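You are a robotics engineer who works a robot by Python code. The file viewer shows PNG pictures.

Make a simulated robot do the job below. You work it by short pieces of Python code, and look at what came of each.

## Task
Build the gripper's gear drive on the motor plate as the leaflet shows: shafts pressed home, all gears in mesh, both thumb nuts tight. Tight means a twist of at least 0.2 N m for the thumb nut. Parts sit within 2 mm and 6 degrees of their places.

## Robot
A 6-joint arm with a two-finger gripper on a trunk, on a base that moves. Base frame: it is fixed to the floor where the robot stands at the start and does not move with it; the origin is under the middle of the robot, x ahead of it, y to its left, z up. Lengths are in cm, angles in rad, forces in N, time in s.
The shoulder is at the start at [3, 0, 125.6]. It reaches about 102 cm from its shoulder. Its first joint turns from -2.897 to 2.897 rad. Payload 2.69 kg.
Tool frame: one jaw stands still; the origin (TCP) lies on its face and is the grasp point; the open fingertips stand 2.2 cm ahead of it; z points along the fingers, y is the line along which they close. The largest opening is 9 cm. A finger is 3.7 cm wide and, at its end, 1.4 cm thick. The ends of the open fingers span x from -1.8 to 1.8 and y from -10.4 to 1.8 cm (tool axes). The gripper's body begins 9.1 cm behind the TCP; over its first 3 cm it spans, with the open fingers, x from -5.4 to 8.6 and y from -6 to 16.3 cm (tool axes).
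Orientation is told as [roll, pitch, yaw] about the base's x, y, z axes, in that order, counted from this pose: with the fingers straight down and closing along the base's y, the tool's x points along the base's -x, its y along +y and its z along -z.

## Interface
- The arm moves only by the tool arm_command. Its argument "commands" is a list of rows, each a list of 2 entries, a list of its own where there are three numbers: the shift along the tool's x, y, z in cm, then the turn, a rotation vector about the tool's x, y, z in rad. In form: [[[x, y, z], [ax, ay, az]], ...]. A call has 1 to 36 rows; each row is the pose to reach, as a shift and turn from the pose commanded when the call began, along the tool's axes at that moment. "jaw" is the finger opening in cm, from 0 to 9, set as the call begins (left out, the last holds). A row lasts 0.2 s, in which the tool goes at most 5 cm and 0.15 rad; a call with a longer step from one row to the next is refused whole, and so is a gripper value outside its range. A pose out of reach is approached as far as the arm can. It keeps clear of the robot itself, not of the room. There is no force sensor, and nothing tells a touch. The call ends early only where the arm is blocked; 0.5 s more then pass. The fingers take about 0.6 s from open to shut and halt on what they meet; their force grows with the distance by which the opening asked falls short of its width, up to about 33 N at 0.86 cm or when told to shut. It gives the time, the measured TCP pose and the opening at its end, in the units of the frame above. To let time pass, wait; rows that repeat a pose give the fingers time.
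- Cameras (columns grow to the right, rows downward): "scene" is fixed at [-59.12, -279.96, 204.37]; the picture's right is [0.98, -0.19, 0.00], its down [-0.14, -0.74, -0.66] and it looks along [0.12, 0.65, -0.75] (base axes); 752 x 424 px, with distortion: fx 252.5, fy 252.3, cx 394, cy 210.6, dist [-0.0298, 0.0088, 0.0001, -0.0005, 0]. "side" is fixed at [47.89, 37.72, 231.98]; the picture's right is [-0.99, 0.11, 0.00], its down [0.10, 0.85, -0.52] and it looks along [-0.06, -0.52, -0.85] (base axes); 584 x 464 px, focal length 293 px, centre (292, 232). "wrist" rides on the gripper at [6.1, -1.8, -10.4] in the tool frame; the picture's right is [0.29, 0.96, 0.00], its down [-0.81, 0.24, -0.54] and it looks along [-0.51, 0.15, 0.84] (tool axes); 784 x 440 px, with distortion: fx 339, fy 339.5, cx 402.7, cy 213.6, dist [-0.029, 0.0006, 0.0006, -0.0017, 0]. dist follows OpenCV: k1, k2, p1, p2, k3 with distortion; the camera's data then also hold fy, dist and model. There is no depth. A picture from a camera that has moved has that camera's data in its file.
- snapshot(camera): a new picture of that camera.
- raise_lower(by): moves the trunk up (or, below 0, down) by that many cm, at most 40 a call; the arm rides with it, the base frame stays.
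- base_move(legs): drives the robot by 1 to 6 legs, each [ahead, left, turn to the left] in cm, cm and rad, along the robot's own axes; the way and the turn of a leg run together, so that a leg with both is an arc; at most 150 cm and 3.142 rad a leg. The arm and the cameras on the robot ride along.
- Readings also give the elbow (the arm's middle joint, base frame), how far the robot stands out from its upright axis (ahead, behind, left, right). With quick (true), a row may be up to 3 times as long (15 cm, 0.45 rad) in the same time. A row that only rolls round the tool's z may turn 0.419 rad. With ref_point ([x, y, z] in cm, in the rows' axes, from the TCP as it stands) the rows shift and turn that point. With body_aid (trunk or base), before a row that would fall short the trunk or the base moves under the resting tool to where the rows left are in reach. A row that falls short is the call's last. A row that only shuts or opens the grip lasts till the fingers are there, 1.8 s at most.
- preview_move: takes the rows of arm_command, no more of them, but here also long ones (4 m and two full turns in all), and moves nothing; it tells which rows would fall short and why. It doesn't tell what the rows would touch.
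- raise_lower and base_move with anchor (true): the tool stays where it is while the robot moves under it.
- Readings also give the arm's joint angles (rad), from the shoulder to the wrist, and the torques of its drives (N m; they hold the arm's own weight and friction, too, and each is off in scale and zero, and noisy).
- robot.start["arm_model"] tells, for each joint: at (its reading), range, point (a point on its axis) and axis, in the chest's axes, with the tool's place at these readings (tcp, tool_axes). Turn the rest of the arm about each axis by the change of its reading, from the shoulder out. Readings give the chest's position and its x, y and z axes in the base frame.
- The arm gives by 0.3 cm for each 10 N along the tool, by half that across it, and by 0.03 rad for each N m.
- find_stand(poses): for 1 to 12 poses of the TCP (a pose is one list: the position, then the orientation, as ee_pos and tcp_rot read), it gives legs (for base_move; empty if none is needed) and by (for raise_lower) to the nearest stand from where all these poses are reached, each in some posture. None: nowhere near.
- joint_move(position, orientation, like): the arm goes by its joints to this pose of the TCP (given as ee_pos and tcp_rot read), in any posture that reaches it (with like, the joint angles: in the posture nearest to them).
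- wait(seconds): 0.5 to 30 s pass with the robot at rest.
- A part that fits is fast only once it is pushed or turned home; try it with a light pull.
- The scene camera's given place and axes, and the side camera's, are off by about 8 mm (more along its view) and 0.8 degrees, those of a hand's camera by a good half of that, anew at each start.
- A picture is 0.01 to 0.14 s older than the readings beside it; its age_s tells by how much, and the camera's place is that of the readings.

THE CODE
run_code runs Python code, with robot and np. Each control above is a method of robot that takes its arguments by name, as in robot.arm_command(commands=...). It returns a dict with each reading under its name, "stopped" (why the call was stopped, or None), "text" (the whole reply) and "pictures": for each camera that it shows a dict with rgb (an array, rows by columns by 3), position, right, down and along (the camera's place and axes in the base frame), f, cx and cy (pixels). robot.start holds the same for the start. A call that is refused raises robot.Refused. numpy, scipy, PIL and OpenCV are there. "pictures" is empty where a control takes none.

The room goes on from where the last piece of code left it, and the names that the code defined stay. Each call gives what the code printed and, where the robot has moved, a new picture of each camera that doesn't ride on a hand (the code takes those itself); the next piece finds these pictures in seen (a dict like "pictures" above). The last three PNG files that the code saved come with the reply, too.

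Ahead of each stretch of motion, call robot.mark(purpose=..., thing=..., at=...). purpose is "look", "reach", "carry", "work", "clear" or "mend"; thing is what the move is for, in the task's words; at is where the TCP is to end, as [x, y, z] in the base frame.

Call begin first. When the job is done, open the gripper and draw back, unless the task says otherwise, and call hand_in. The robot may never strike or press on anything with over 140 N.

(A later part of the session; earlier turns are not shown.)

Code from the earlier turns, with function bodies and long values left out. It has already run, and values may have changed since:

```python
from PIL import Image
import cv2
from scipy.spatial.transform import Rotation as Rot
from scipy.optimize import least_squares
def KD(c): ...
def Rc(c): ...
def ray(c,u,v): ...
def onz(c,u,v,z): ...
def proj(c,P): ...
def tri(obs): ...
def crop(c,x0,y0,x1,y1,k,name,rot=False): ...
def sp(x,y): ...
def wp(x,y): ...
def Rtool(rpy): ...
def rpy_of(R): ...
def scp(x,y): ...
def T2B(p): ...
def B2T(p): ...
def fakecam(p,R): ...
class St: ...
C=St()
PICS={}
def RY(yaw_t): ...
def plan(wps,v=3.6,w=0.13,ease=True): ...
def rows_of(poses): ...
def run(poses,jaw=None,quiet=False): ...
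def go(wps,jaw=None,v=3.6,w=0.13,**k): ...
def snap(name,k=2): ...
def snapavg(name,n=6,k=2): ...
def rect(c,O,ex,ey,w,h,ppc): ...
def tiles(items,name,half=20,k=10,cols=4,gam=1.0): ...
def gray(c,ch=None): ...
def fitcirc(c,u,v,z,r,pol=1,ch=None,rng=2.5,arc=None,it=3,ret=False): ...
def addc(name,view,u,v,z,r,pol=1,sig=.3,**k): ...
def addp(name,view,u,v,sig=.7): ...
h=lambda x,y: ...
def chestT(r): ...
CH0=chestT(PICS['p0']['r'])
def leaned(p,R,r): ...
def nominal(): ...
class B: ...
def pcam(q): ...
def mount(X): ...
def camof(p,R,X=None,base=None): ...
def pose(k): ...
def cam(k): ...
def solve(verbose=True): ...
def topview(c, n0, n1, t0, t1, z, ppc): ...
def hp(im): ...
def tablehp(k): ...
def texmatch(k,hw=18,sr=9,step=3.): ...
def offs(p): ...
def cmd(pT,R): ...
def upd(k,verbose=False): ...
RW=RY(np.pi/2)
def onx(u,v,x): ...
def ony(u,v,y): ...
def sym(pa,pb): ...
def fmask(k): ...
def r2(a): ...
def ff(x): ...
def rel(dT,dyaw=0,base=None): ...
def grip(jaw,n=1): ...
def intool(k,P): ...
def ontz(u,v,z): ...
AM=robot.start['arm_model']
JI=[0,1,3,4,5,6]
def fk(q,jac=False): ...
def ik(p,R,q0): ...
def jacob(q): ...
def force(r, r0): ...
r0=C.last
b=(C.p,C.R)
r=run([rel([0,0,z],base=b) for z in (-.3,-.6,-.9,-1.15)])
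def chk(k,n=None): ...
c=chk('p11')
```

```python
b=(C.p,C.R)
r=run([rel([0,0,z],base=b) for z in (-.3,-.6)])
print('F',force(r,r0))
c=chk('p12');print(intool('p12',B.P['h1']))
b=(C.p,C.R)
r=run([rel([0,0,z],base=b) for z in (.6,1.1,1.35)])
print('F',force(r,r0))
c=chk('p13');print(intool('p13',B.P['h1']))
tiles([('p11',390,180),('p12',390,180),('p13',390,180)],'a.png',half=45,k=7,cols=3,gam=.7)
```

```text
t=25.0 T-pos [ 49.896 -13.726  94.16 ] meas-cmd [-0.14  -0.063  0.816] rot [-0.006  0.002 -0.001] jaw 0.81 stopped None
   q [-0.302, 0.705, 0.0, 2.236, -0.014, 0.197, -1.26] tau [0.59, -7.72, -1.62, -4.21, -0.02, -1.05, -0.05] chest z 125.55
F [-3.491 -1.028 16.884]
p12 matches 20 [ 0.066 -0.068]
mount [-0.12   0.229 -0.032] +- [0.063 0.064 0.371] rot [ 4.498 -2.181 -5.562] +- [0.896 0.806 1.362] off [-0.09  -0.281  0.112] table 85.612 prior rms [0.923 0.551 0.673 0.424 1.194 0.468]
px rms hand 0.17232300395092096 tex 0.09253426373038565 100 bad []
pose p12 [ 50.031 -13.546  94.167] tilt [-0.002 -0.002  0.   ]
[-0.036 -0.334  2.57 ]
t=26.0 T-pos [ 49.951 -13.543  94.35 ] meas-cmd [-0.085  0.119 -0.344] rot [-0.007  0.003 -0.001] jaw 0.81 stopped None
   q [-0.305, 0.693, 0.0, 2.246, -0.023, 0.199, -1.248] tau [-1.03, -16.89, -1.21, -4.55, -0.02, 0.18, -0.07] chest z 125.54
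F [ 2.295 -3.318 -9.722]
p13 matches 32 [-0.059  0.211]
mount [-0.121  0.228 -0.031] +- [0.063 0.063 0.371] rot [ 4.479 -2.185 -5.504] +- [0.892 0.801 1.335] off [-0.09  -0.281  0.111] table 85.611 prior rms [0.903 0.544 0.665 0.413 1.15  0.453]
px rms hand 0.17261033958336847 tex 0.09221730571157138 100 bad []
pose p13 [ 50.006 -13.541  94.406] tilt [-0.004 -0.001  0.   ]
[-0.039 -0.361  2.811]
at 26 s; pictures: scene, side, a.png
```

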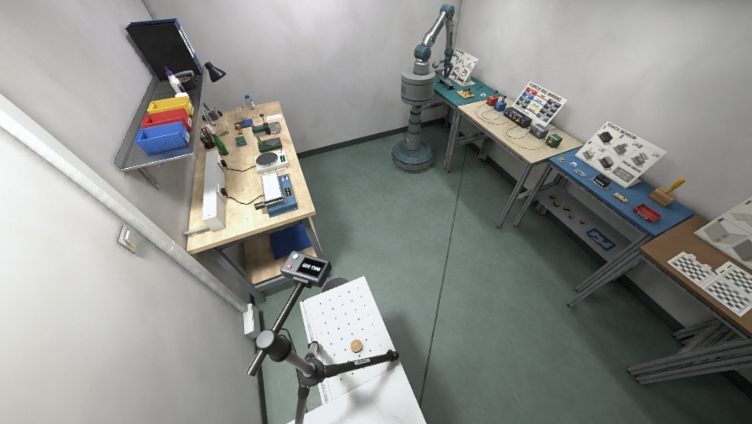

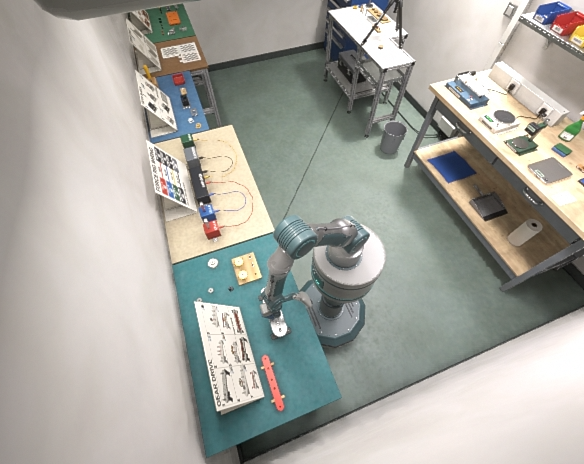

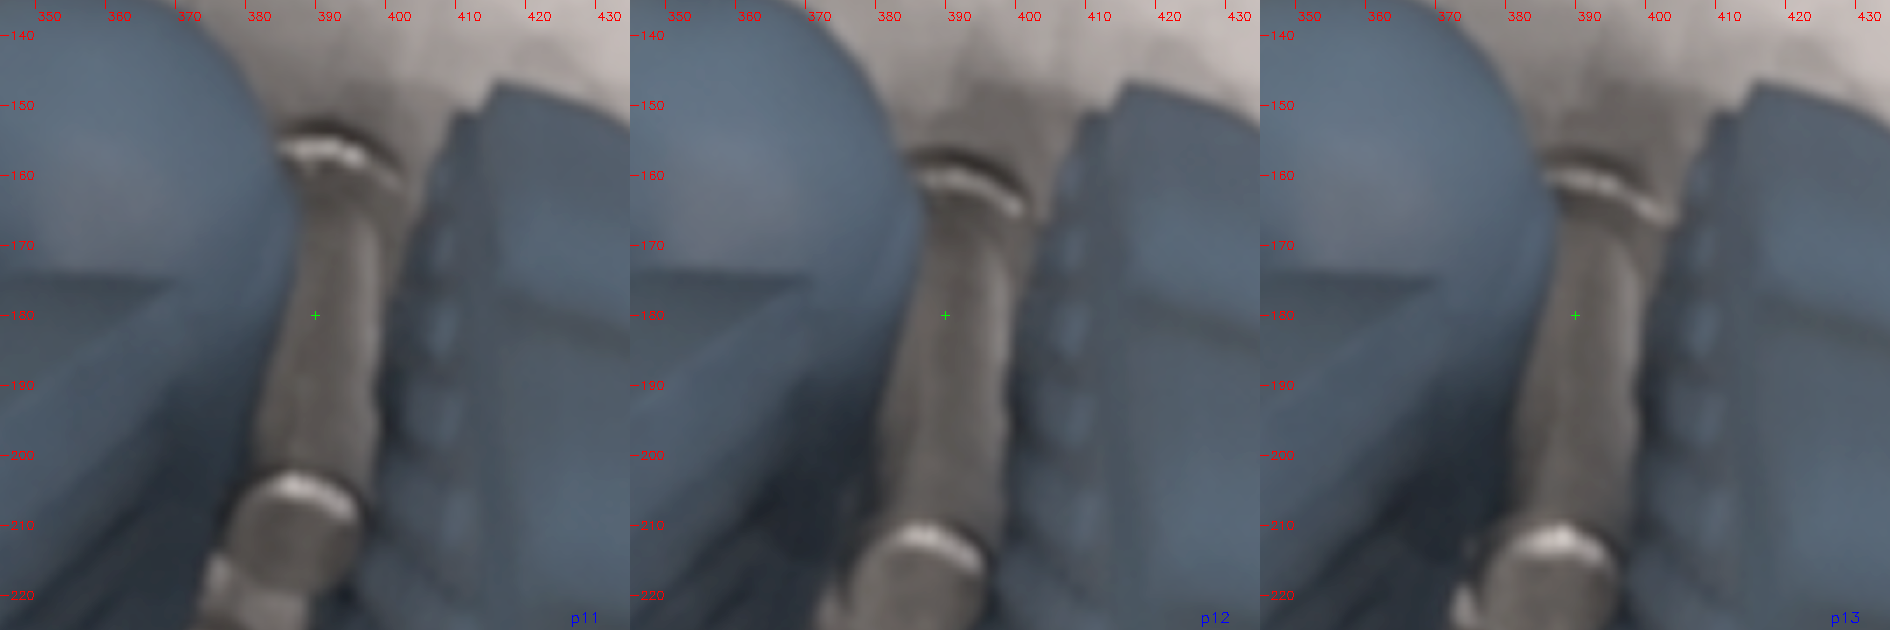

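```python
b=(C.p,C.R)
r=run([rel([0,0,z],base=b) for z in (-.6,-1.2,-1.6,-1.95)])
print('F',force(r,r0))
c=chk('p14');print(intool('p14',B.P['h1']))
def shaft_top(k,u,v,xy=(-.03,-.33)):
    a=fitcirc(cam(k),u,v,pose(k)[0][2]+1,.39,0,ch=[1,0,0],rng=1.5);TC=camof(np.zeros(3),np.eye(3));d=ray(TC,*a[:2]);P=TC['position']+d*(xy[0]-TC['position'][0])/d[0];return a,P
tiles([('p12',390,190),('p13',390,190),('p14',390,190)],'a.png',half=45,k=7,cols=3,gam=.7)
```

```text
t=27.1 T-pos [ 50.089 -13.526  93.74 ] meas-cmd [0.053 0.136 0.996] rot [-0.006  0.    -0.001] jaw 0.81 stopped None
   q [-0.302, 0.717, 0.0, 2.236, -0.014, 0.183, -1.26] tau [0.57, -7.09, -1.68, -4.25, 0.04, -0.7, -0.17] chest z 125.73
F [-2.911 -0.95  17.505]
p14 matches 17 [0.151 0.018]
mount [-0.122  0.233 -0.031] +- [0.062 0.063 0.371] rot [ 4.424 -2.189 -5.54 ] +- [0.888 0.797 1.313] off [-0.089 -0.283  0.112] table 85.616 prior rms [0.893 0.568 0.682 0.418 1.113 0.442]
px rms hand 0.1734198804149448 tex 0.09456656300547195 100 bad []
pose p14 [ 50.035 -13.569  93.681] tilt [-0.002 -0.005  0.001]
[-0.053 -0.323  2.084]
at 27 s; pictures: scene, side, a.png
```

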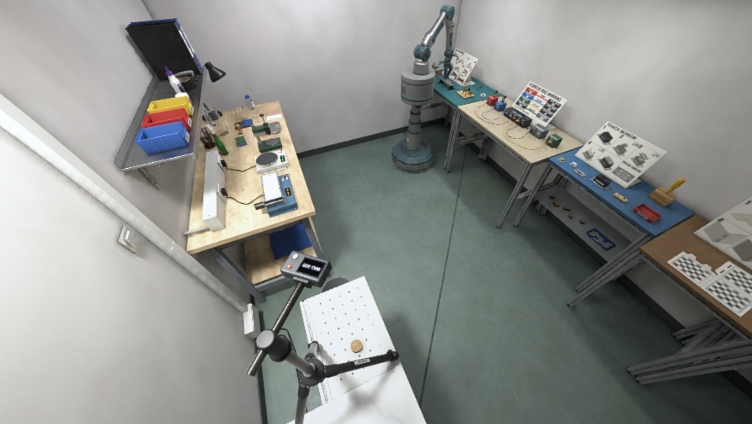

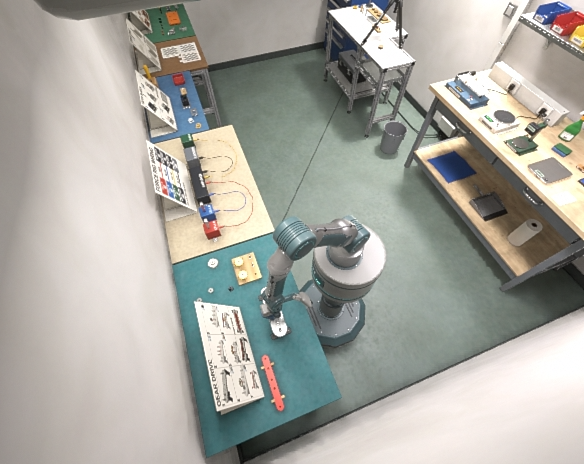

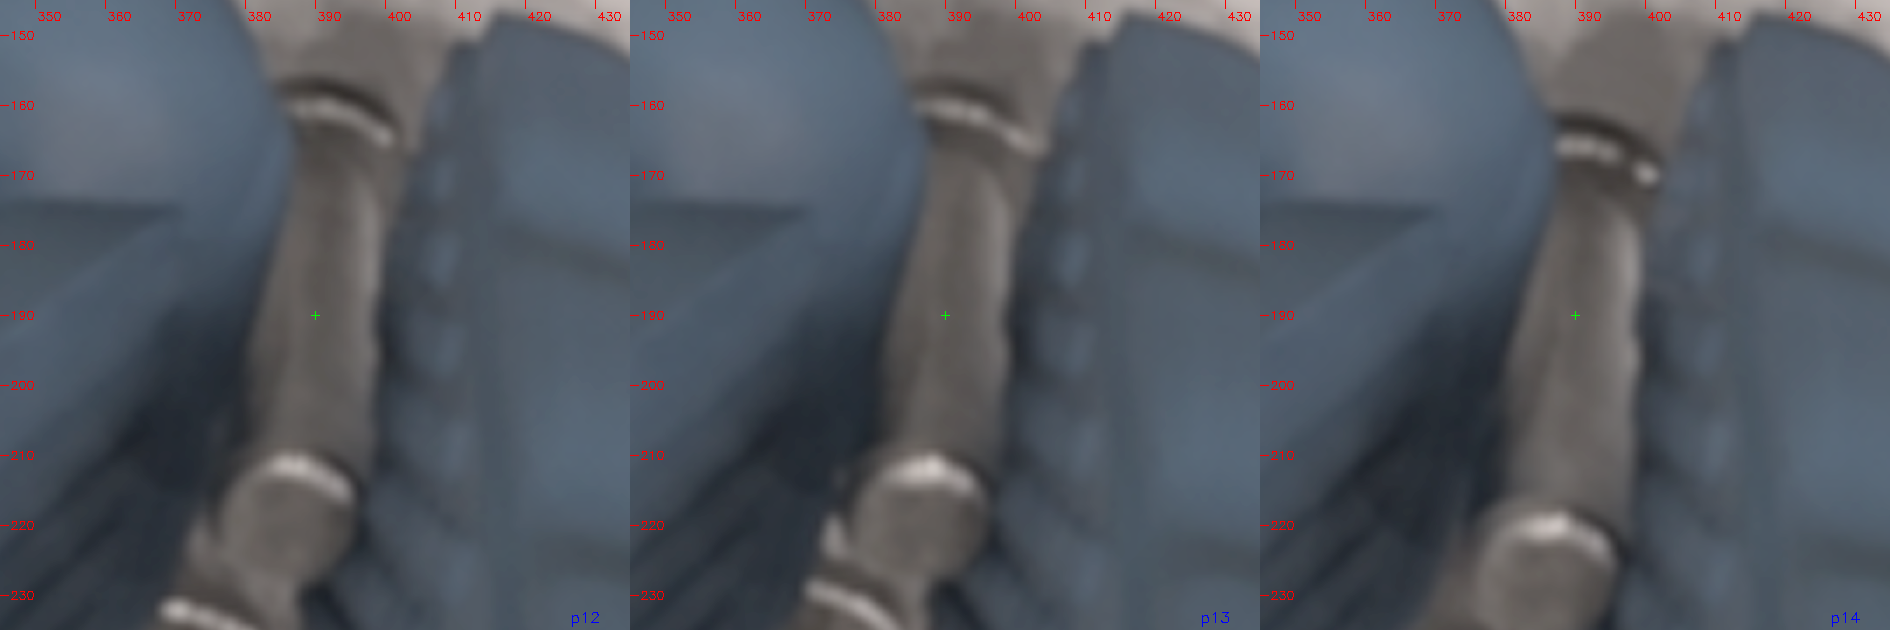

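```python
for k,v in [('p9',210.6),('p10',210.6),('p11',210.6),('p12',218.5),('p13',218.5),('p14',227.5)]:
    a,P=shaft_top(k,386.5,v);pr=proj(cam(k),B.P['h2'])[0];a2=fitcirc(cam(k),*pr,91.56,.48,1,rng=1.5)
    print(k,np.round(a,2),P,'top over plate',round(intool(k,B.P['h1'])[2]-P[2],3),'h2 resid',np.array(a2[:2])-pr,round(a2[2],3))
Image.fromarray(np.vstack([cv2.resize(PICS[k]['rgb'][0:340,200:600],None,fx=2,fy=2,interpolation=cv2.INTER_CUBIC) for k in ['p13','p14']])).save('a.png')
TC=camof(np.zeros(3),np.eye(3))
for x in (1.2,1.35,1.5,1.85): print(x,onx(416,146.3,x),onx(410,150.8,x))
```

```text
p9 [386.14 210.95   0.34   0.42] [-0.03  -0.353 -0.631] top over plate 5.203 h2 resid [-0.013  0.091] 0.492
p10 [385.44 211.66   0.36   0.48] [-0.03  -0.376 -0.687] top over plate 4.358 h2 resid [0.081 0.152] 0.491
p11 [386.31 211.29   0.34   0.24] [-0.03  -0.347 -0.65 ] top over plate 3.716 h2 resid [-0.059  0.15 ] 0.493
p12 [385.43 218.26   0.41   0.93] [-0.03  -0.36  -1.088] top over plate 3.659 h2 resid [-0.313  0.098] 0.493
p13 [384.9  220.93   0.32   0.44] [-0.03  -0.371 -1.251] top over plate 4.062 h2 resid [0.142 0.193] 0.493
p14 [386.39 228.     0.37   0.41] [-0.03  -0.306 -1.627] top over plate 3.711 h2 resid [-0.187  0.146] 0.493
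1.2 [1.2   0.46  2.895] [1.2   0.184 2.21 ]
1.35 [1.35  0.396 2.477] [1.35  0.129 1.813]
1.5 [1.5   0.333 2.059] [1.5   0.074 1.416]
1.85 [1.85  0.184 1.082] [ 1.85  -0.054  0.49 ]
at 27 s; pictures: a.png
```

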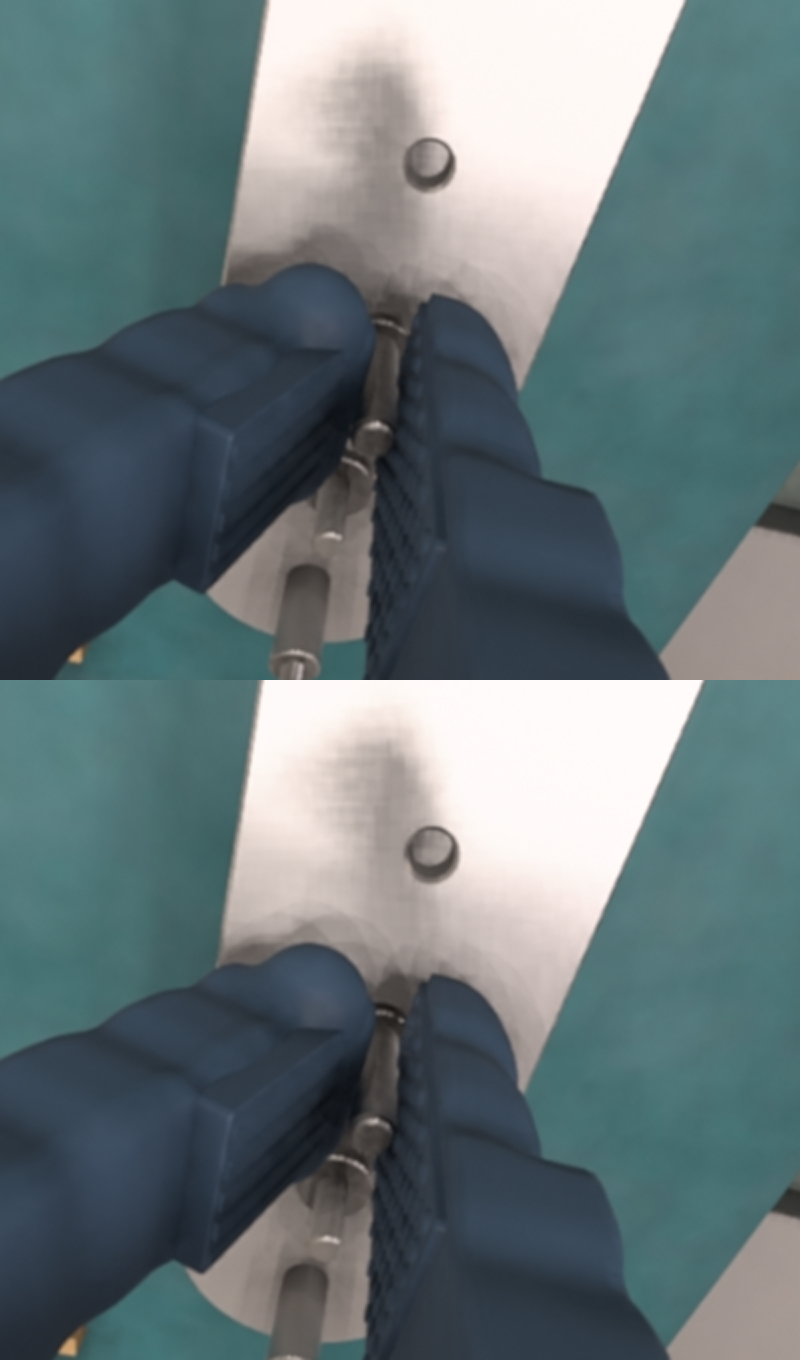

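```python
b=(C.p,C.R)
r=run([rel([0,0,z],base=b) for z in (.6,.9,1.03)])
print('F',force(r,r0))
c=chk('p15');print(intool('p15',B.P['h1']))
tiles([('p14',390,195),('p15',390,195)],'a.png',half=45,k=8,cols=2,gam=.7)
```

```text
t=27.8 T-pos [ 50.101 -13.519  93.74 ] meas-cmd [ 0.065  0.144 -0.034] rot [-0.007  0.003 -0.001] jaw 0.81 stopped None
   q [-0.304, 0.714, 0.0, 2.238, -0.021, 0.187, -1.251] tau [-0.88, -15.94, -1.25, -4.81, 0.0, -0.32, 0.0] chest z 125.46
F [ 0.67  -3.49  -5.823]
p15 matches 30 [-0.073  0.239]
mount [-0.124  0.23  -0.029] +- [0.062 0.063 0.371] rot [ 4.486 -2.092 -5.394] +- [0.885 0.792 1.295] off [-0.09  -0.282  0.116] table 85.622 prior rms [0.873 0.555 0.714 0.438 1.077 0.432]
px rms hand 0.17441198812984432 tex 0.09477370432881571 100 bad []
pose p15 [ 50.034 -13.566  93.698] tilt [-0.004 -0.    -0.   ]
[-0.058 -0.33   2.096]
at 28 s; pictures: scene, side, a.png
```

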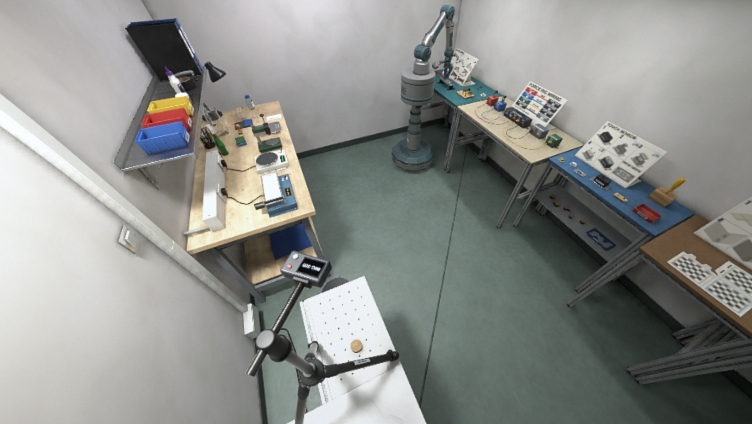

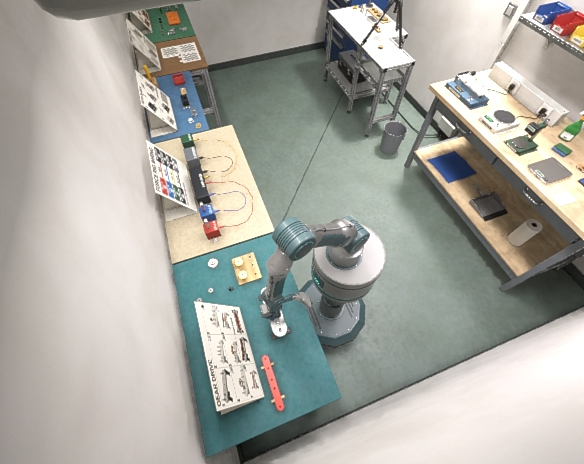

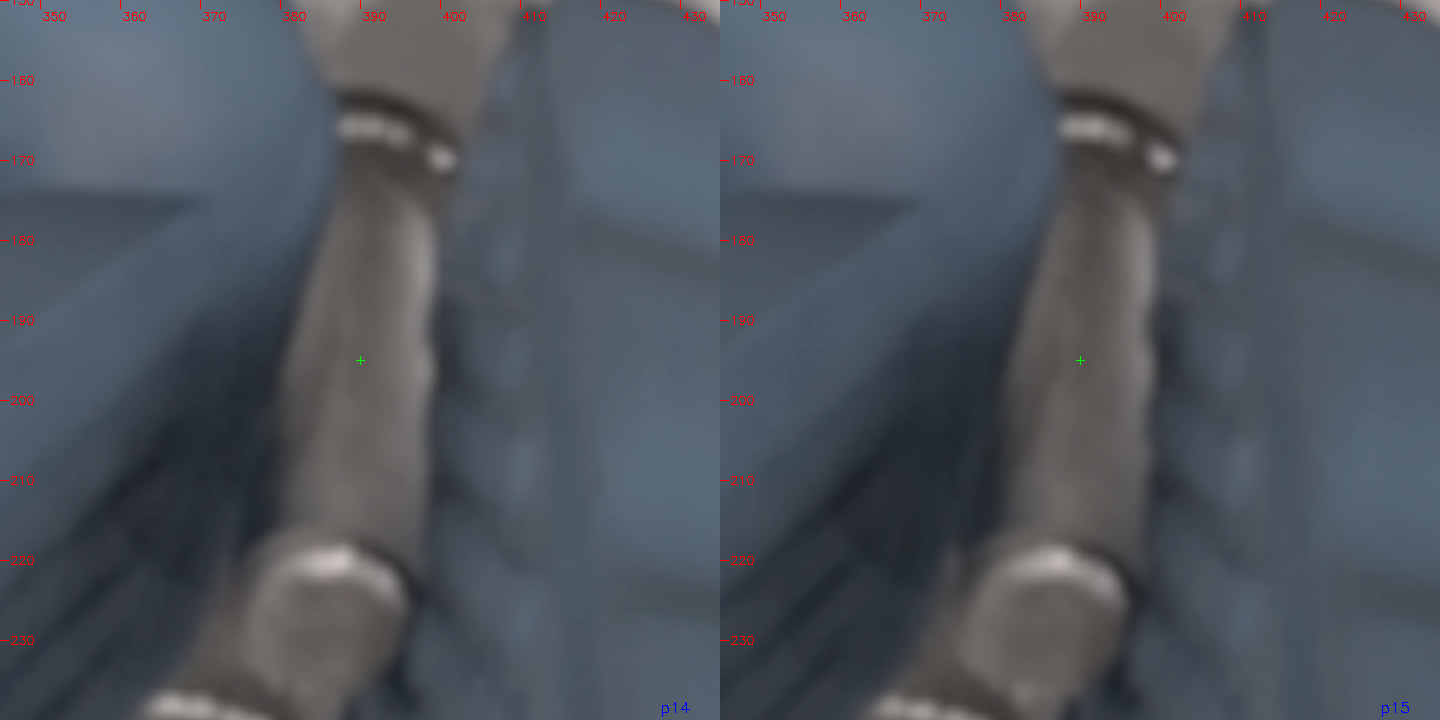

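```python
def chain(first,wps,**k):
    sv=(C.p,C.R);C.p,C.R=first[-1];ps=first+plan(wps,**k);C.p,C.R=sv;return ps
robot.mark(purpose="clear",thing="shaft",at=T2B([49.9,-13.6,98.5]).tolist())
r=run([rel([0,0,-.12]),rel([-.1,0,-.1]),rel([-.2,0,.2]),rel([-.25,0,1.8]),rel([-.25,0,4.3])],jaw=1.6)
s2=B2T(B.P['s2']);print(s2)
robot.mark(purpose="reach",thing="shaft",at=T2B([s2[0]-.33,s2[1],90.2]).tolist())
r=go([cmd([50.3,-19,100],RW),cmd([51.3,-31,100],RW)])
c=snapavg('p16',k=0);upd('p16')
r=go([cmd([s2[0]-.65,-41,97],RW),cmd([s2[0]-.65,s2[1],94.3],RW),cmd([s2[0]-.65,s2[1],92],RW),cmd([s2[0]-.6,s2[1],90.2],RW)],v=2.8)
c=snapavg('p17');upd('p17')
print(intool('p17',B.P['s2']),intool('p17',B.P['c2']))
tiles([('p16',*proj(cam('p16'),B.P['h1']+[0,0,1.5])[0]),('p16',*proj(cam('p16'),B.P['mt'])[0])],'a.png',half=35,k=12,cols=2,gam=.8)
```

```text
t=29.3 T-pos [ 49.551 -13.62   98.04 ] meas-cmd [-0.235  0.042 -0.034] rot [-0.004  0.002 -0.001] jaw 1.6 stopped None
   q [-0.304, 0.597, 0.0, 2.269, -0.002, 0.271, -1.271] tau [0.31, -12.62, -1.29, -4.91, 0.03, 0.23, -0.06] chest z 125.48
[ 52.919 -44.647  90.831]
t=31.7 T-pos [ 51.407 -30.872  99.9  ] meas-cmd [0.066 0.181 0.069] rot [-0.004  0.002 -0.001] jaw 1.6 stopped None
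   q [0.129, 0.553, 0.0, 2.26, 0.003, 0.323, -1.709] tau [-0.22, -12.26, -1.09, -5.42, -0.04, 0.18, -0.03] chest z 125.64
p16 matches 29 [-0.255  0.146]
mount [-0.112  0.226 -0.026] +- [0.061 0.062 0.371] rot [ 4.504 -2.101 -5.472] +- [0.867 0.761 1.273] off [-0.08  -0.277  0.105] table 85.618 prior rms [0.862 0.57  0.734 0.436 1.077 0.43 ]
px rms hand 0.17516638330768666 tex 0.09940727675038374 105 bad []
pose p16 [ 51.438 -30.966  99.939] tilt [ 0.    -0.001  0.001]
t=34.1 T-pos [ 52.44  -44.729  90.11 ] meas-cmd [ 0.005 -0.021  0.04 ] rot [-0.     0.001 -0.   ] jaw 1.6 stopped None
   q [0.429, 0.843, 0.0, 2.066, 0.012, 0.227, -2.018] tau [-0.34, -15.69, -1.44, -4.28, -0.08, 0.08, -0.04] chest z 125.58
p17 matches 30 [-0.269  0.214]
mount [-0.11   0.216 -0.015] +- [0.058 0.059 0.371] rot [ 4.493 -2.117 -5.544] +- [0.814 0.713 1.167] off [-0.076 -0.266  0.093] table 85.607 prior rms [0.844 0.568 0.724 0.438 1.088 0.431]
px rms hand 0.1762523722840625 tex 0.10193042045005996 110 bad []
pose p17 [ 52.469 -44.711  90.077] tilt [ 0.001 -0.001  0.001]
[-0.047 -0.46  -0.734] [-0.054 -0.486  2.526]
at 34 s; pictures: scene, side, p17.png, a.png
```

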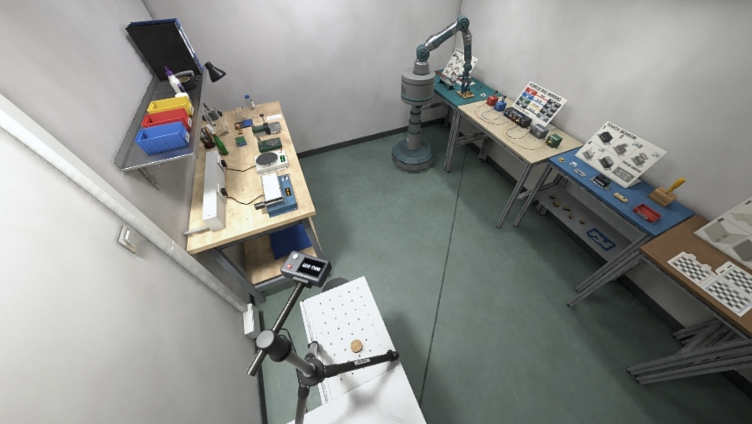

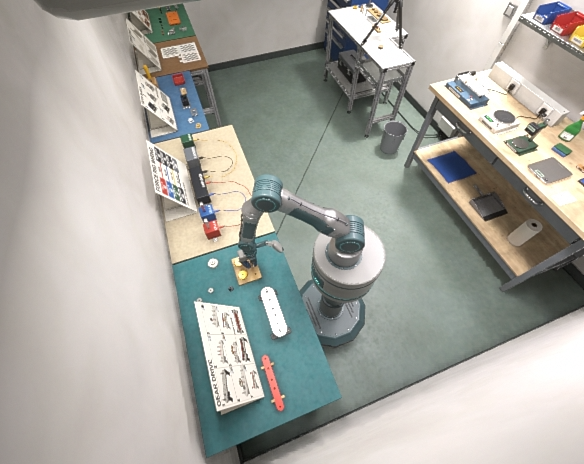

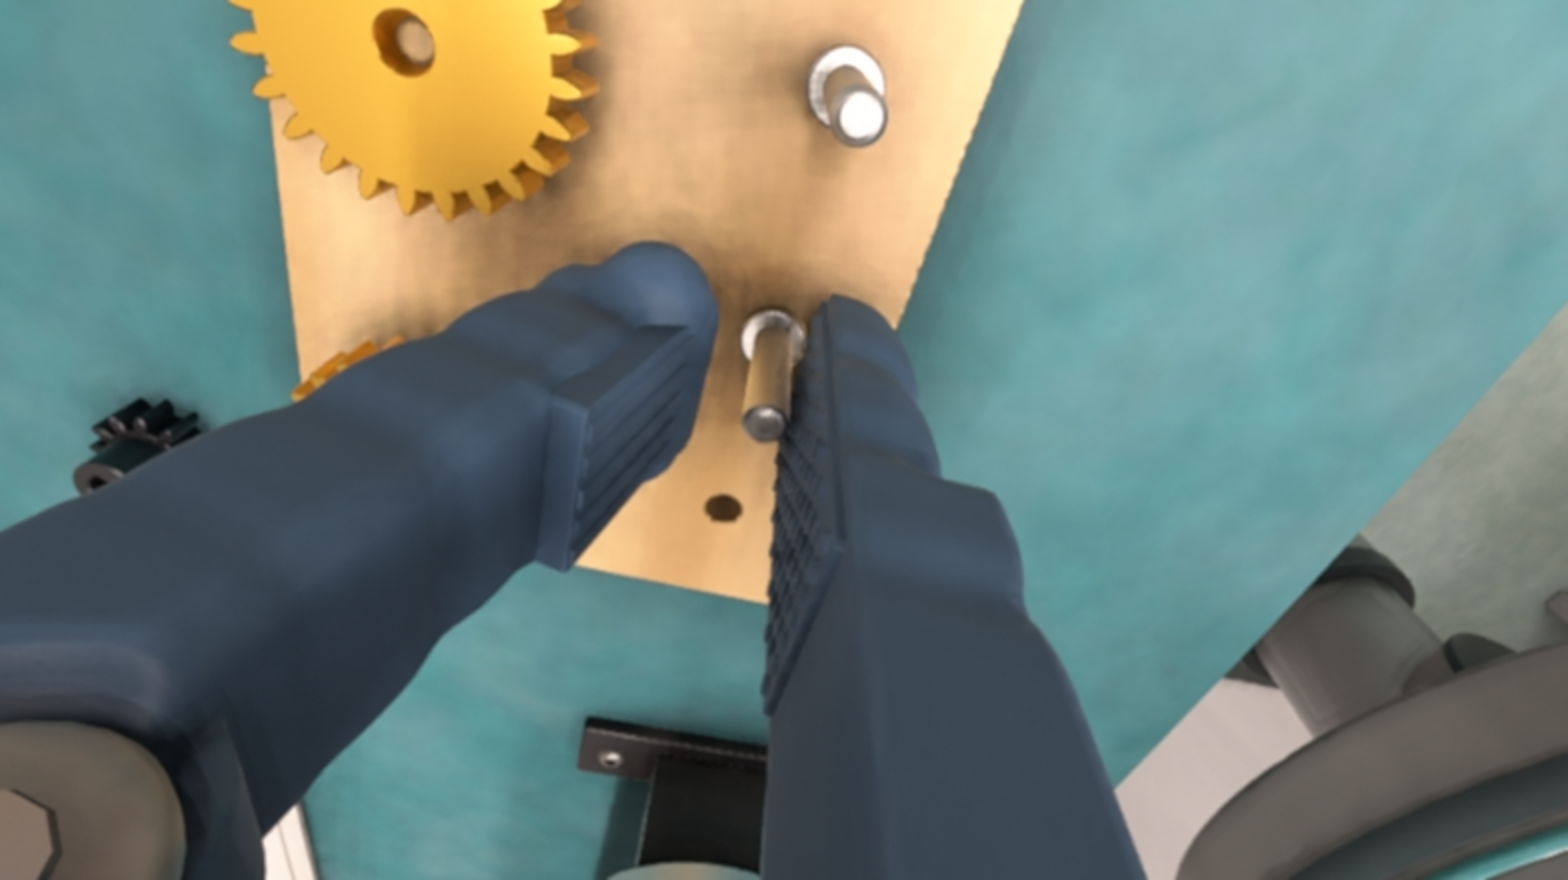

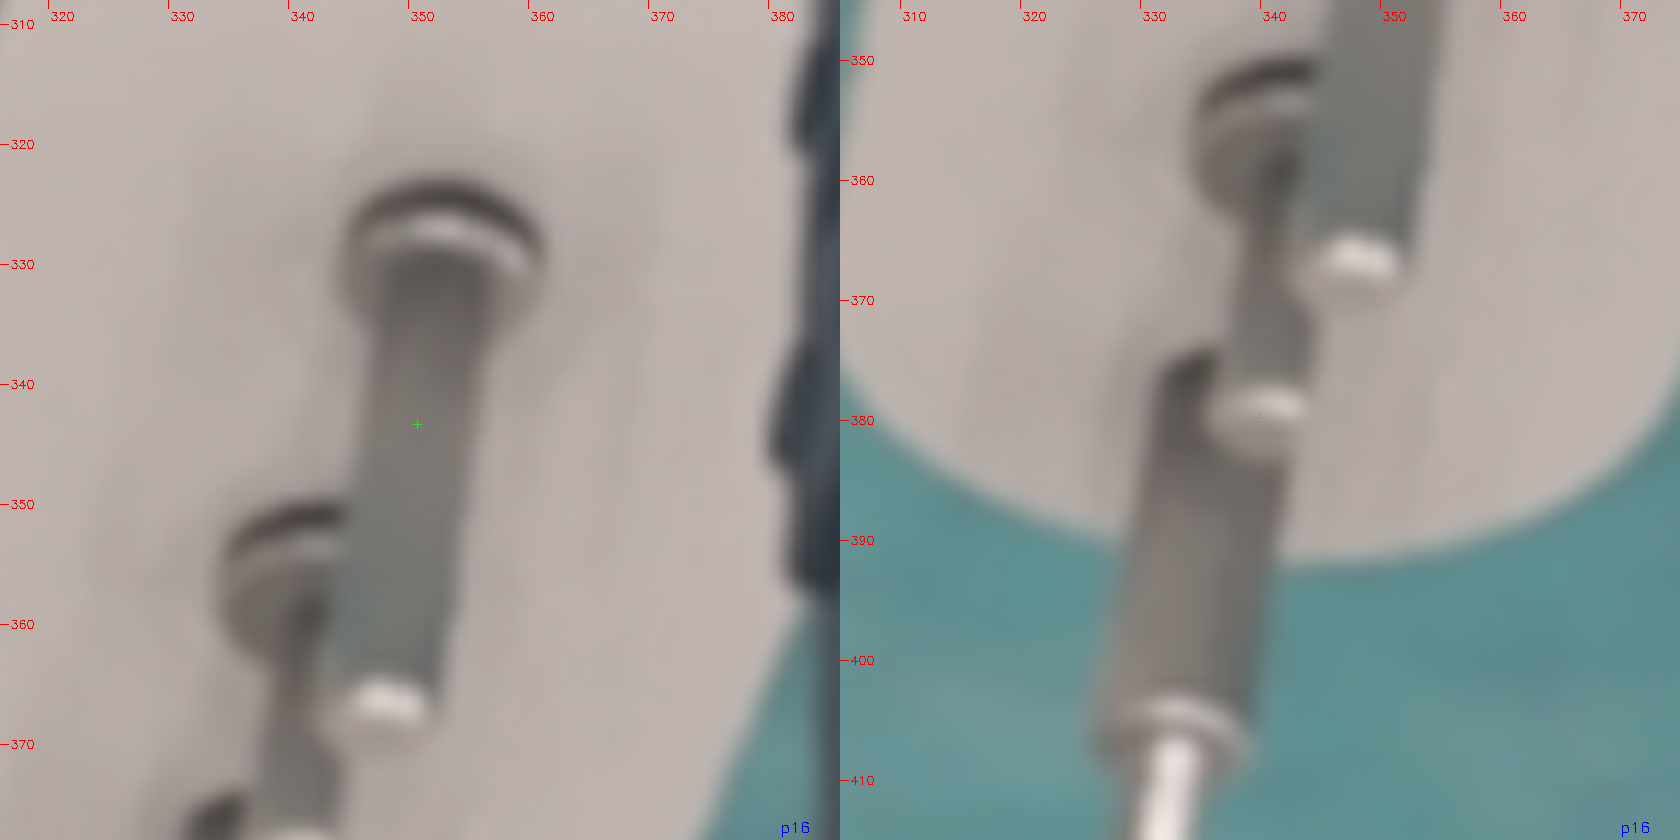

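```python
def overlay(k,circles,u,v,name,half=30,kk=12,gam=.8,extra=None):
    c=cam(k);u0,v0=int(u)-half,int(v)-half
    t=cv2.warpAffine(c['rgb'],np.array([[kk,0,-u0*kk],[0,kk,-v0*kk]],float),(2*half*kk,2*half*kk),flags=cv2.INTER_CUBIC);t=np.ascontiguousarray((255*(t/255.)**gam).astype(np.uint8))
    th=np.linspace(0,2*np.pi,40,endpoint=False)
    for P,rr,col in circles:
        for q in (proj(c,np.array(P)+rr*np.c_[np.cos(th),np.sin(th),0*th])-[u0,v0])*kk: cv2.circle(t,(int(q[0]),int(q[1])),1,col,-1)
    if name: Image.fromarray(t).save(name)
    return t
H1=B.P['h1'];Z=np.array([0,0,1.])
overlay('p16',[(H1,.65,(255,0,0)),(H1+.3*Z,.65,(0,255,0)),(H1+3.6*Z,.4,(0,0,255))],350,347,'a.png',half=32,kk=14)
L=[addc('s2','p17',382.3,211,90.8,.39,1,ch=[1,0,0]),addc('s1','p17',430.7,58,90.8,.28,-1,ch=[0,0,1]),addc('c1','p17',423.3,43,87.5,.65,-1,ch=[0,0,1],arc=(130,350)),addc('y1','p17',202,20.5,89.3,.44)]
a=fitcirc(cam('p17'),361.3,253.8,87.3,.45,1);d=ray(cam('p17'),*a[:2]);o=cam('p17')['position'];s=(B2T(B.P['s3'])[1]-B2T(o)[1])/B2T(d)[1];print('block hole',a,B2T(o+s*d))
solve(False)
for n in ['s1','c1','y1','y2']: print(n,B2T(B.P[n]))
g=intool('p17',B.P['s2']);print(g)
r=run([rel([-g[1]-.33,0,0])]*3,jaw=0)
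c=chk('p18')
tiles([('p7',390,190),('p18',390,190)],'b.png',half=45,k=8,cols=2,gam=.7)
```

```text
s2 p17 [382.295 211.345   0.386   0.12 ]
s1 p17 [430.463  58.111   0.285   0.185]
c1 p17 [422.695  44.424   0.646   0.119]
y1 p17 [201.387  21.106   0.449   0.14 ]
block hole (np.float64(361.274691557862), np.float64(253.84671859787463), np.float64(0.44193299806171144), np.float64(0.16925941885539403)) [ 52.945 -39.656  87.095]
mount [-0.11   0.213 -0.017] +- [0.058 0.058 0.371] rot [ 4.52  -2.081 -5.49 ] +- [0.806 0.712 1.167] off [-0.076 -0.266  0.093] table 85.61 prior rms [0.846 0.568 0.729 0.442 1.084 0.435]
px rms hand 0.17515582452579023 tex 0.10125382104504865 110 bad []
s1 [ 52.946 -49.684  90.863]
c1 [ 52.987 -49.681  87.725]
y1 [ 59.507 -48.612  89.266]
y2 [ 59.454 -40.605  89.317]
[-0.058 -0.48  -0.644]
t=34.7 T-pos [ 52.517 -44.542  90.2  ] meas-cmd [-0.068  0.166  0.13 ] rot [ 0.002  0.003 -0.   ] jaw 0.78 stopped None
   q [0.428, 0.843, 0.0, 2.063, 0.012, 0.234, -2.016] tau [-0.12, -15.63, -1.4, -5.2, 0.09, 0.04, -0.09] chest z 125.58
p18 matches 30 [-0.151  0.195]
mount [-0.105  0.232 -0.024] +- [0.056 0.057 0.371] rot [ 4.505 -2.14  -5.561] +- [0.777 0.687 1.113] off [-0.077 -0.258  0.095] table 85.633 prior rms [0.853 0.576 0.72  0.441 1.062 0.428]
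px rms hand 0.1761804123154543 tex 0.10372952163055515 110 bad []
pose p18 [ 52.586 -44.684  90.147] tilt [0.003 0.    0.   ]
at 35 s; pictures: scene, side, a.png, b.png
```

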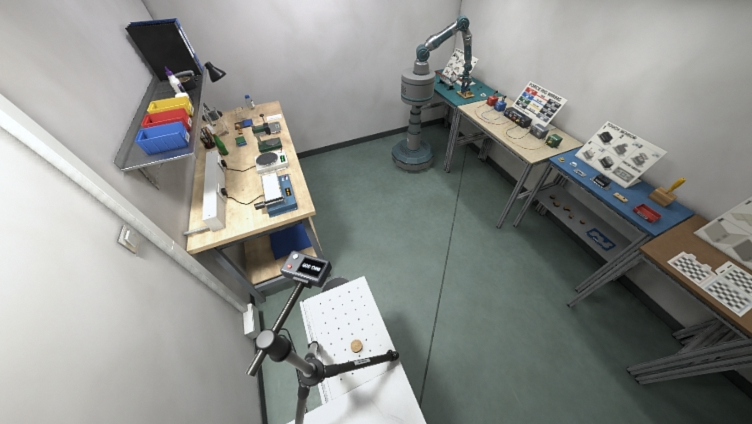

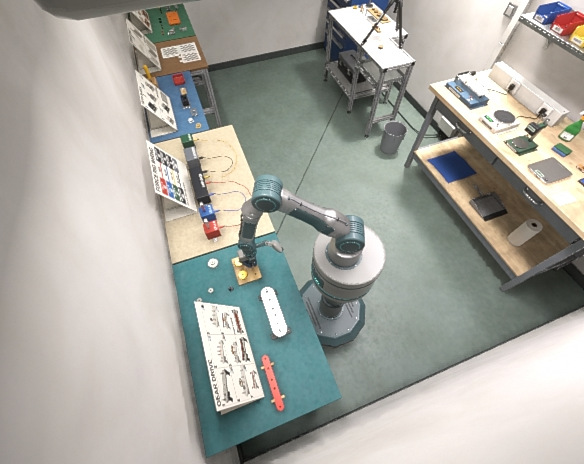

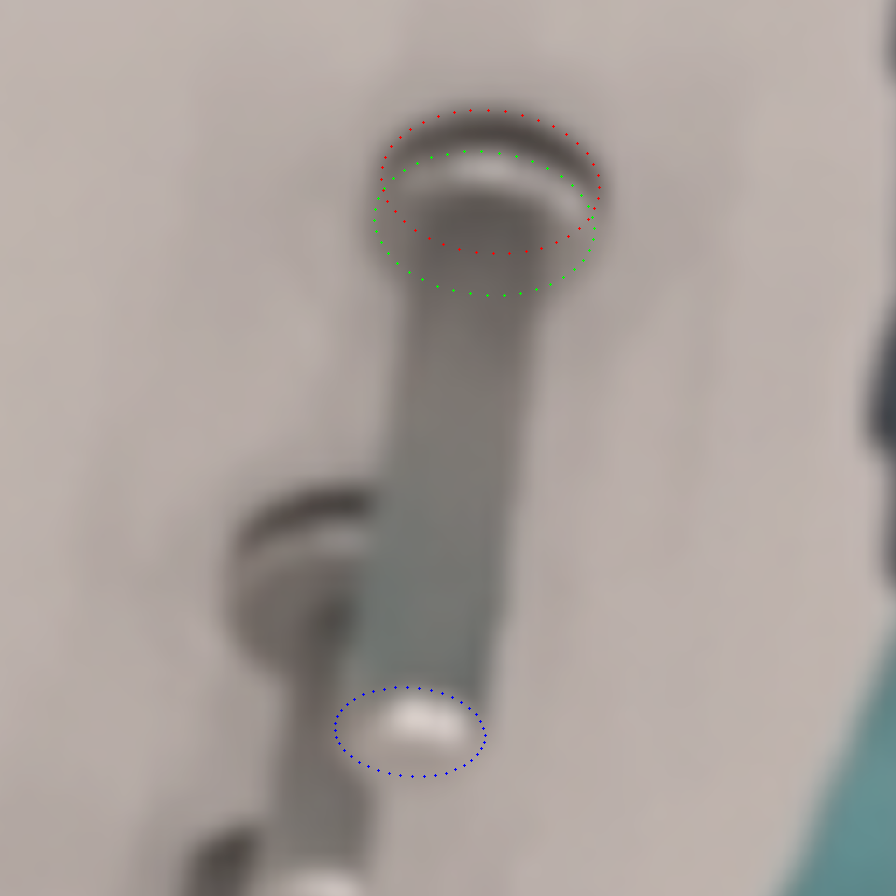

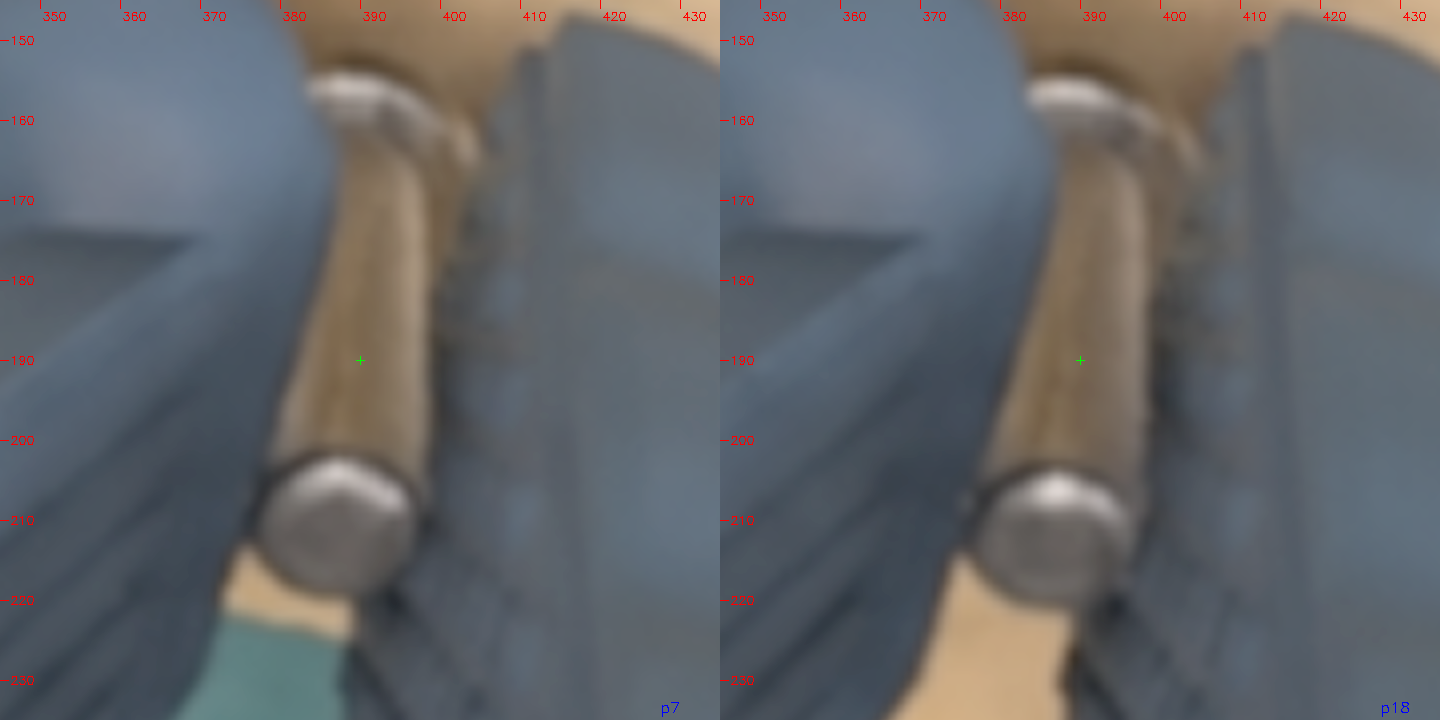

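```python
def carry_shaft(hn,k):
    H=B2T(B.P[hn]);tg=[H[0]-.34,H[1]-.04,H[2]+4.55];n0,t0,z0=B2T(C.p)
    robot.mark(purpose="carry",thing="shaft",at=T2B([tg[0],tg[1],H[2]+3.0]).tolist())
    ps=chain([rel([0,0,z]) for z in (.3,.9,1.8,3.2)],[cmd([52.3,t0+3,98],RW),cmd([51.2,-31,102],RW),cmd([tg[0]+.1,tg[1]-2,101.5],RW),cmd([tg[0],tg[1],98.5],RW),cmd(tg,RW)],v=3.2)
    r=run(ps);c=snapavg(k,k=0);upd(k);g=intool(k,B.P[hn]);print('hole in tool',g);return g
g=carry_shaft('h2','p19');r0=C.last
tiles([('p18',390,180),('p19',390,180)],'a.png',half=50,k=8,cols=2,gam=.7)
```

```text
t=39.1 T-pos [ 49.931 -17.143  96.17 ] meas-cmd [-0.106  0.11   0.16 ] rot [-0.004 -0.001 -0.001] jaw 0.78 stopped None
   q [-0.213, 0.644, 0.0, 2.278, 0.007, 0.216, -1.37] tau [-0.37, -13.18, -1.17, -4.33, -0.03, 0.01, -0.06] chest z 125.55
p19 matches 33 [-0.088  0.254]
mount [-0.106  0.227 -0.025] +- [0.056 0.057 0.37 ] rot [ 4.592 -2.085 -5.554] +- [0.762 0.674 1.083] off [-0.084 -0.26   0.097] table 85.637 prior rms [0.852 0.577 0.731 0.48  1.038 0.428]
px rms hand 0.1772366997849398 tex 0.1042055476607402 111 bad []
pose p19 [ 49.987 -17.22   96.088] tilt [ 0.001 -0.001  0.   ]
hole in tool [-0.042 -0.391  4.53 ]
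at 39 s; pictures: scene, side, a.png
```

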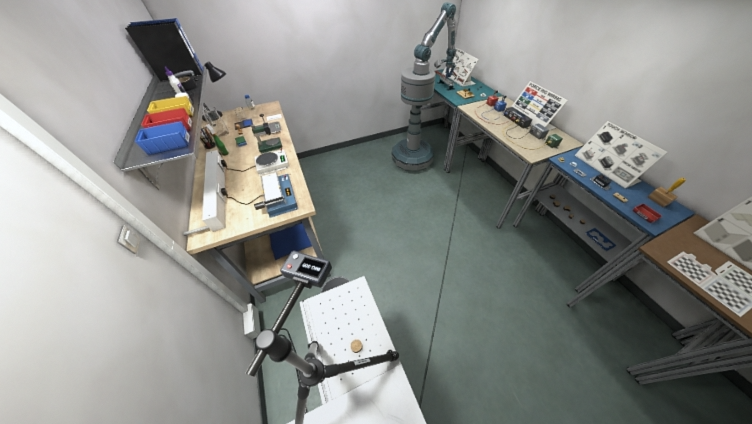

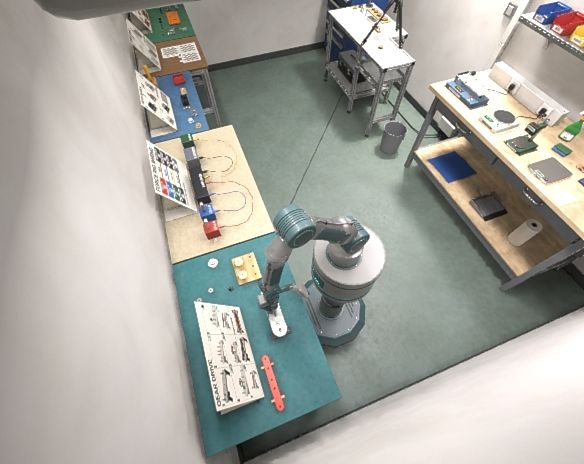

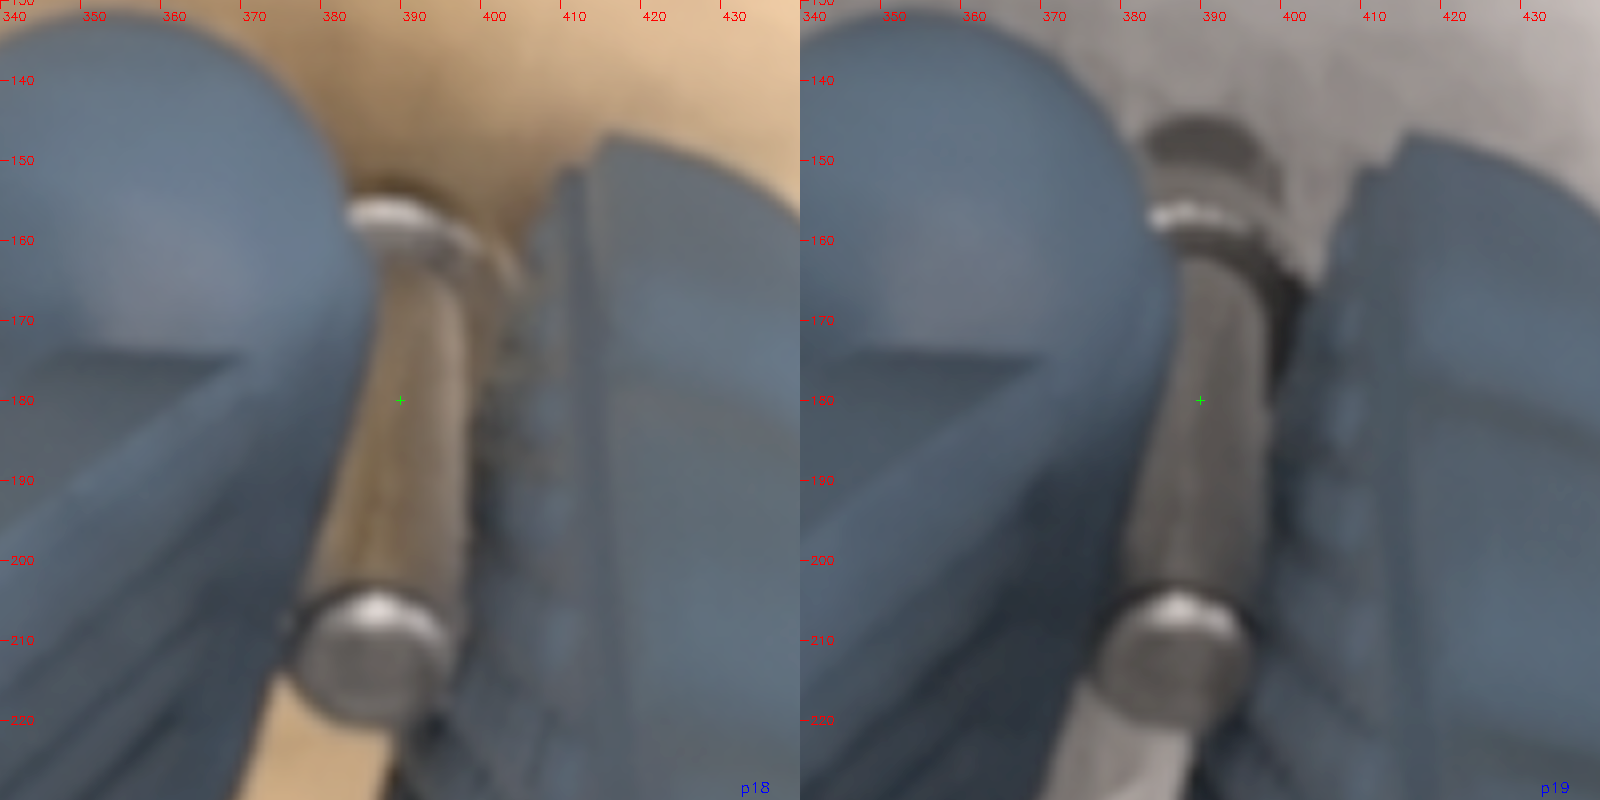

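```python
def press_shaft(hn,g,k,seat=3.0):
    robot.mark(purpose="work",thing="shaft (press home)",at=(B.P[hn]+T2B([-.33,0,seat])).tolist())
    dn=-(g[1]+.335);dt=-(g[0]+.05);b=(C.p,C.R);D=g[2]-seat
    r=run([rel([dn,dt,z],base=b) for z in (-.25,-.55,-.85,-1.15,-D,-D-.45,-D-.9)])
    print('F',force(r,r0));c=chk(k);print('hole in tool',intool(k,B.P[hn]))
    sag=pose(k)[0][2]-(C.p[2]+offs(C.p)[2]);print('give',sag);return sag
sag=press_shaft('h2',g,'p20')
tiles([('p11',390,185),('p20',390,185)],'a.png',half=50,k=8,cols=2,gam=.7)
```

```text
t=40.9 T-pos [ 49.985 -17.259  94.33 ] meas-cmd [-0.108  0.001  0.75 ] rot [-0.002 -0.001 -0.001] jaw 0.78 stopped None
   q [-0.211, 0.693, 0.0, 2.264, 0.012, 0.18, -1.375] tau [0.43, -7.5, -1.37, -4.05, 0.06, -0.54, -0.09] chest z 125.53
F [-2.75   1.336 16.118]
p20 matches 25 [0.079 0.02 ]
mount [-0.105  0.23  -0.022] +- [0.056 0.057 0.37 ] rot [ 4.549 -2.072 -5.678] +- [0.754 0.666 1.072] off [-0.083 -0.261  0.098] table 85.636 prior rms [0.845 0.598 0.752 0.487 1.014 0.414]
px rms hand 0.17829403037507202 tex 0.10369138656906784 112 bad []
pose p20 [ 50.034 -17.226  94.393] tilt [ 0.002 -0.001 -0.   ]
hole in tool [-0.047 -0.346  2.838]
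give 0.7362721516308284
at 41 s; pictures: scene, side, a.png
```

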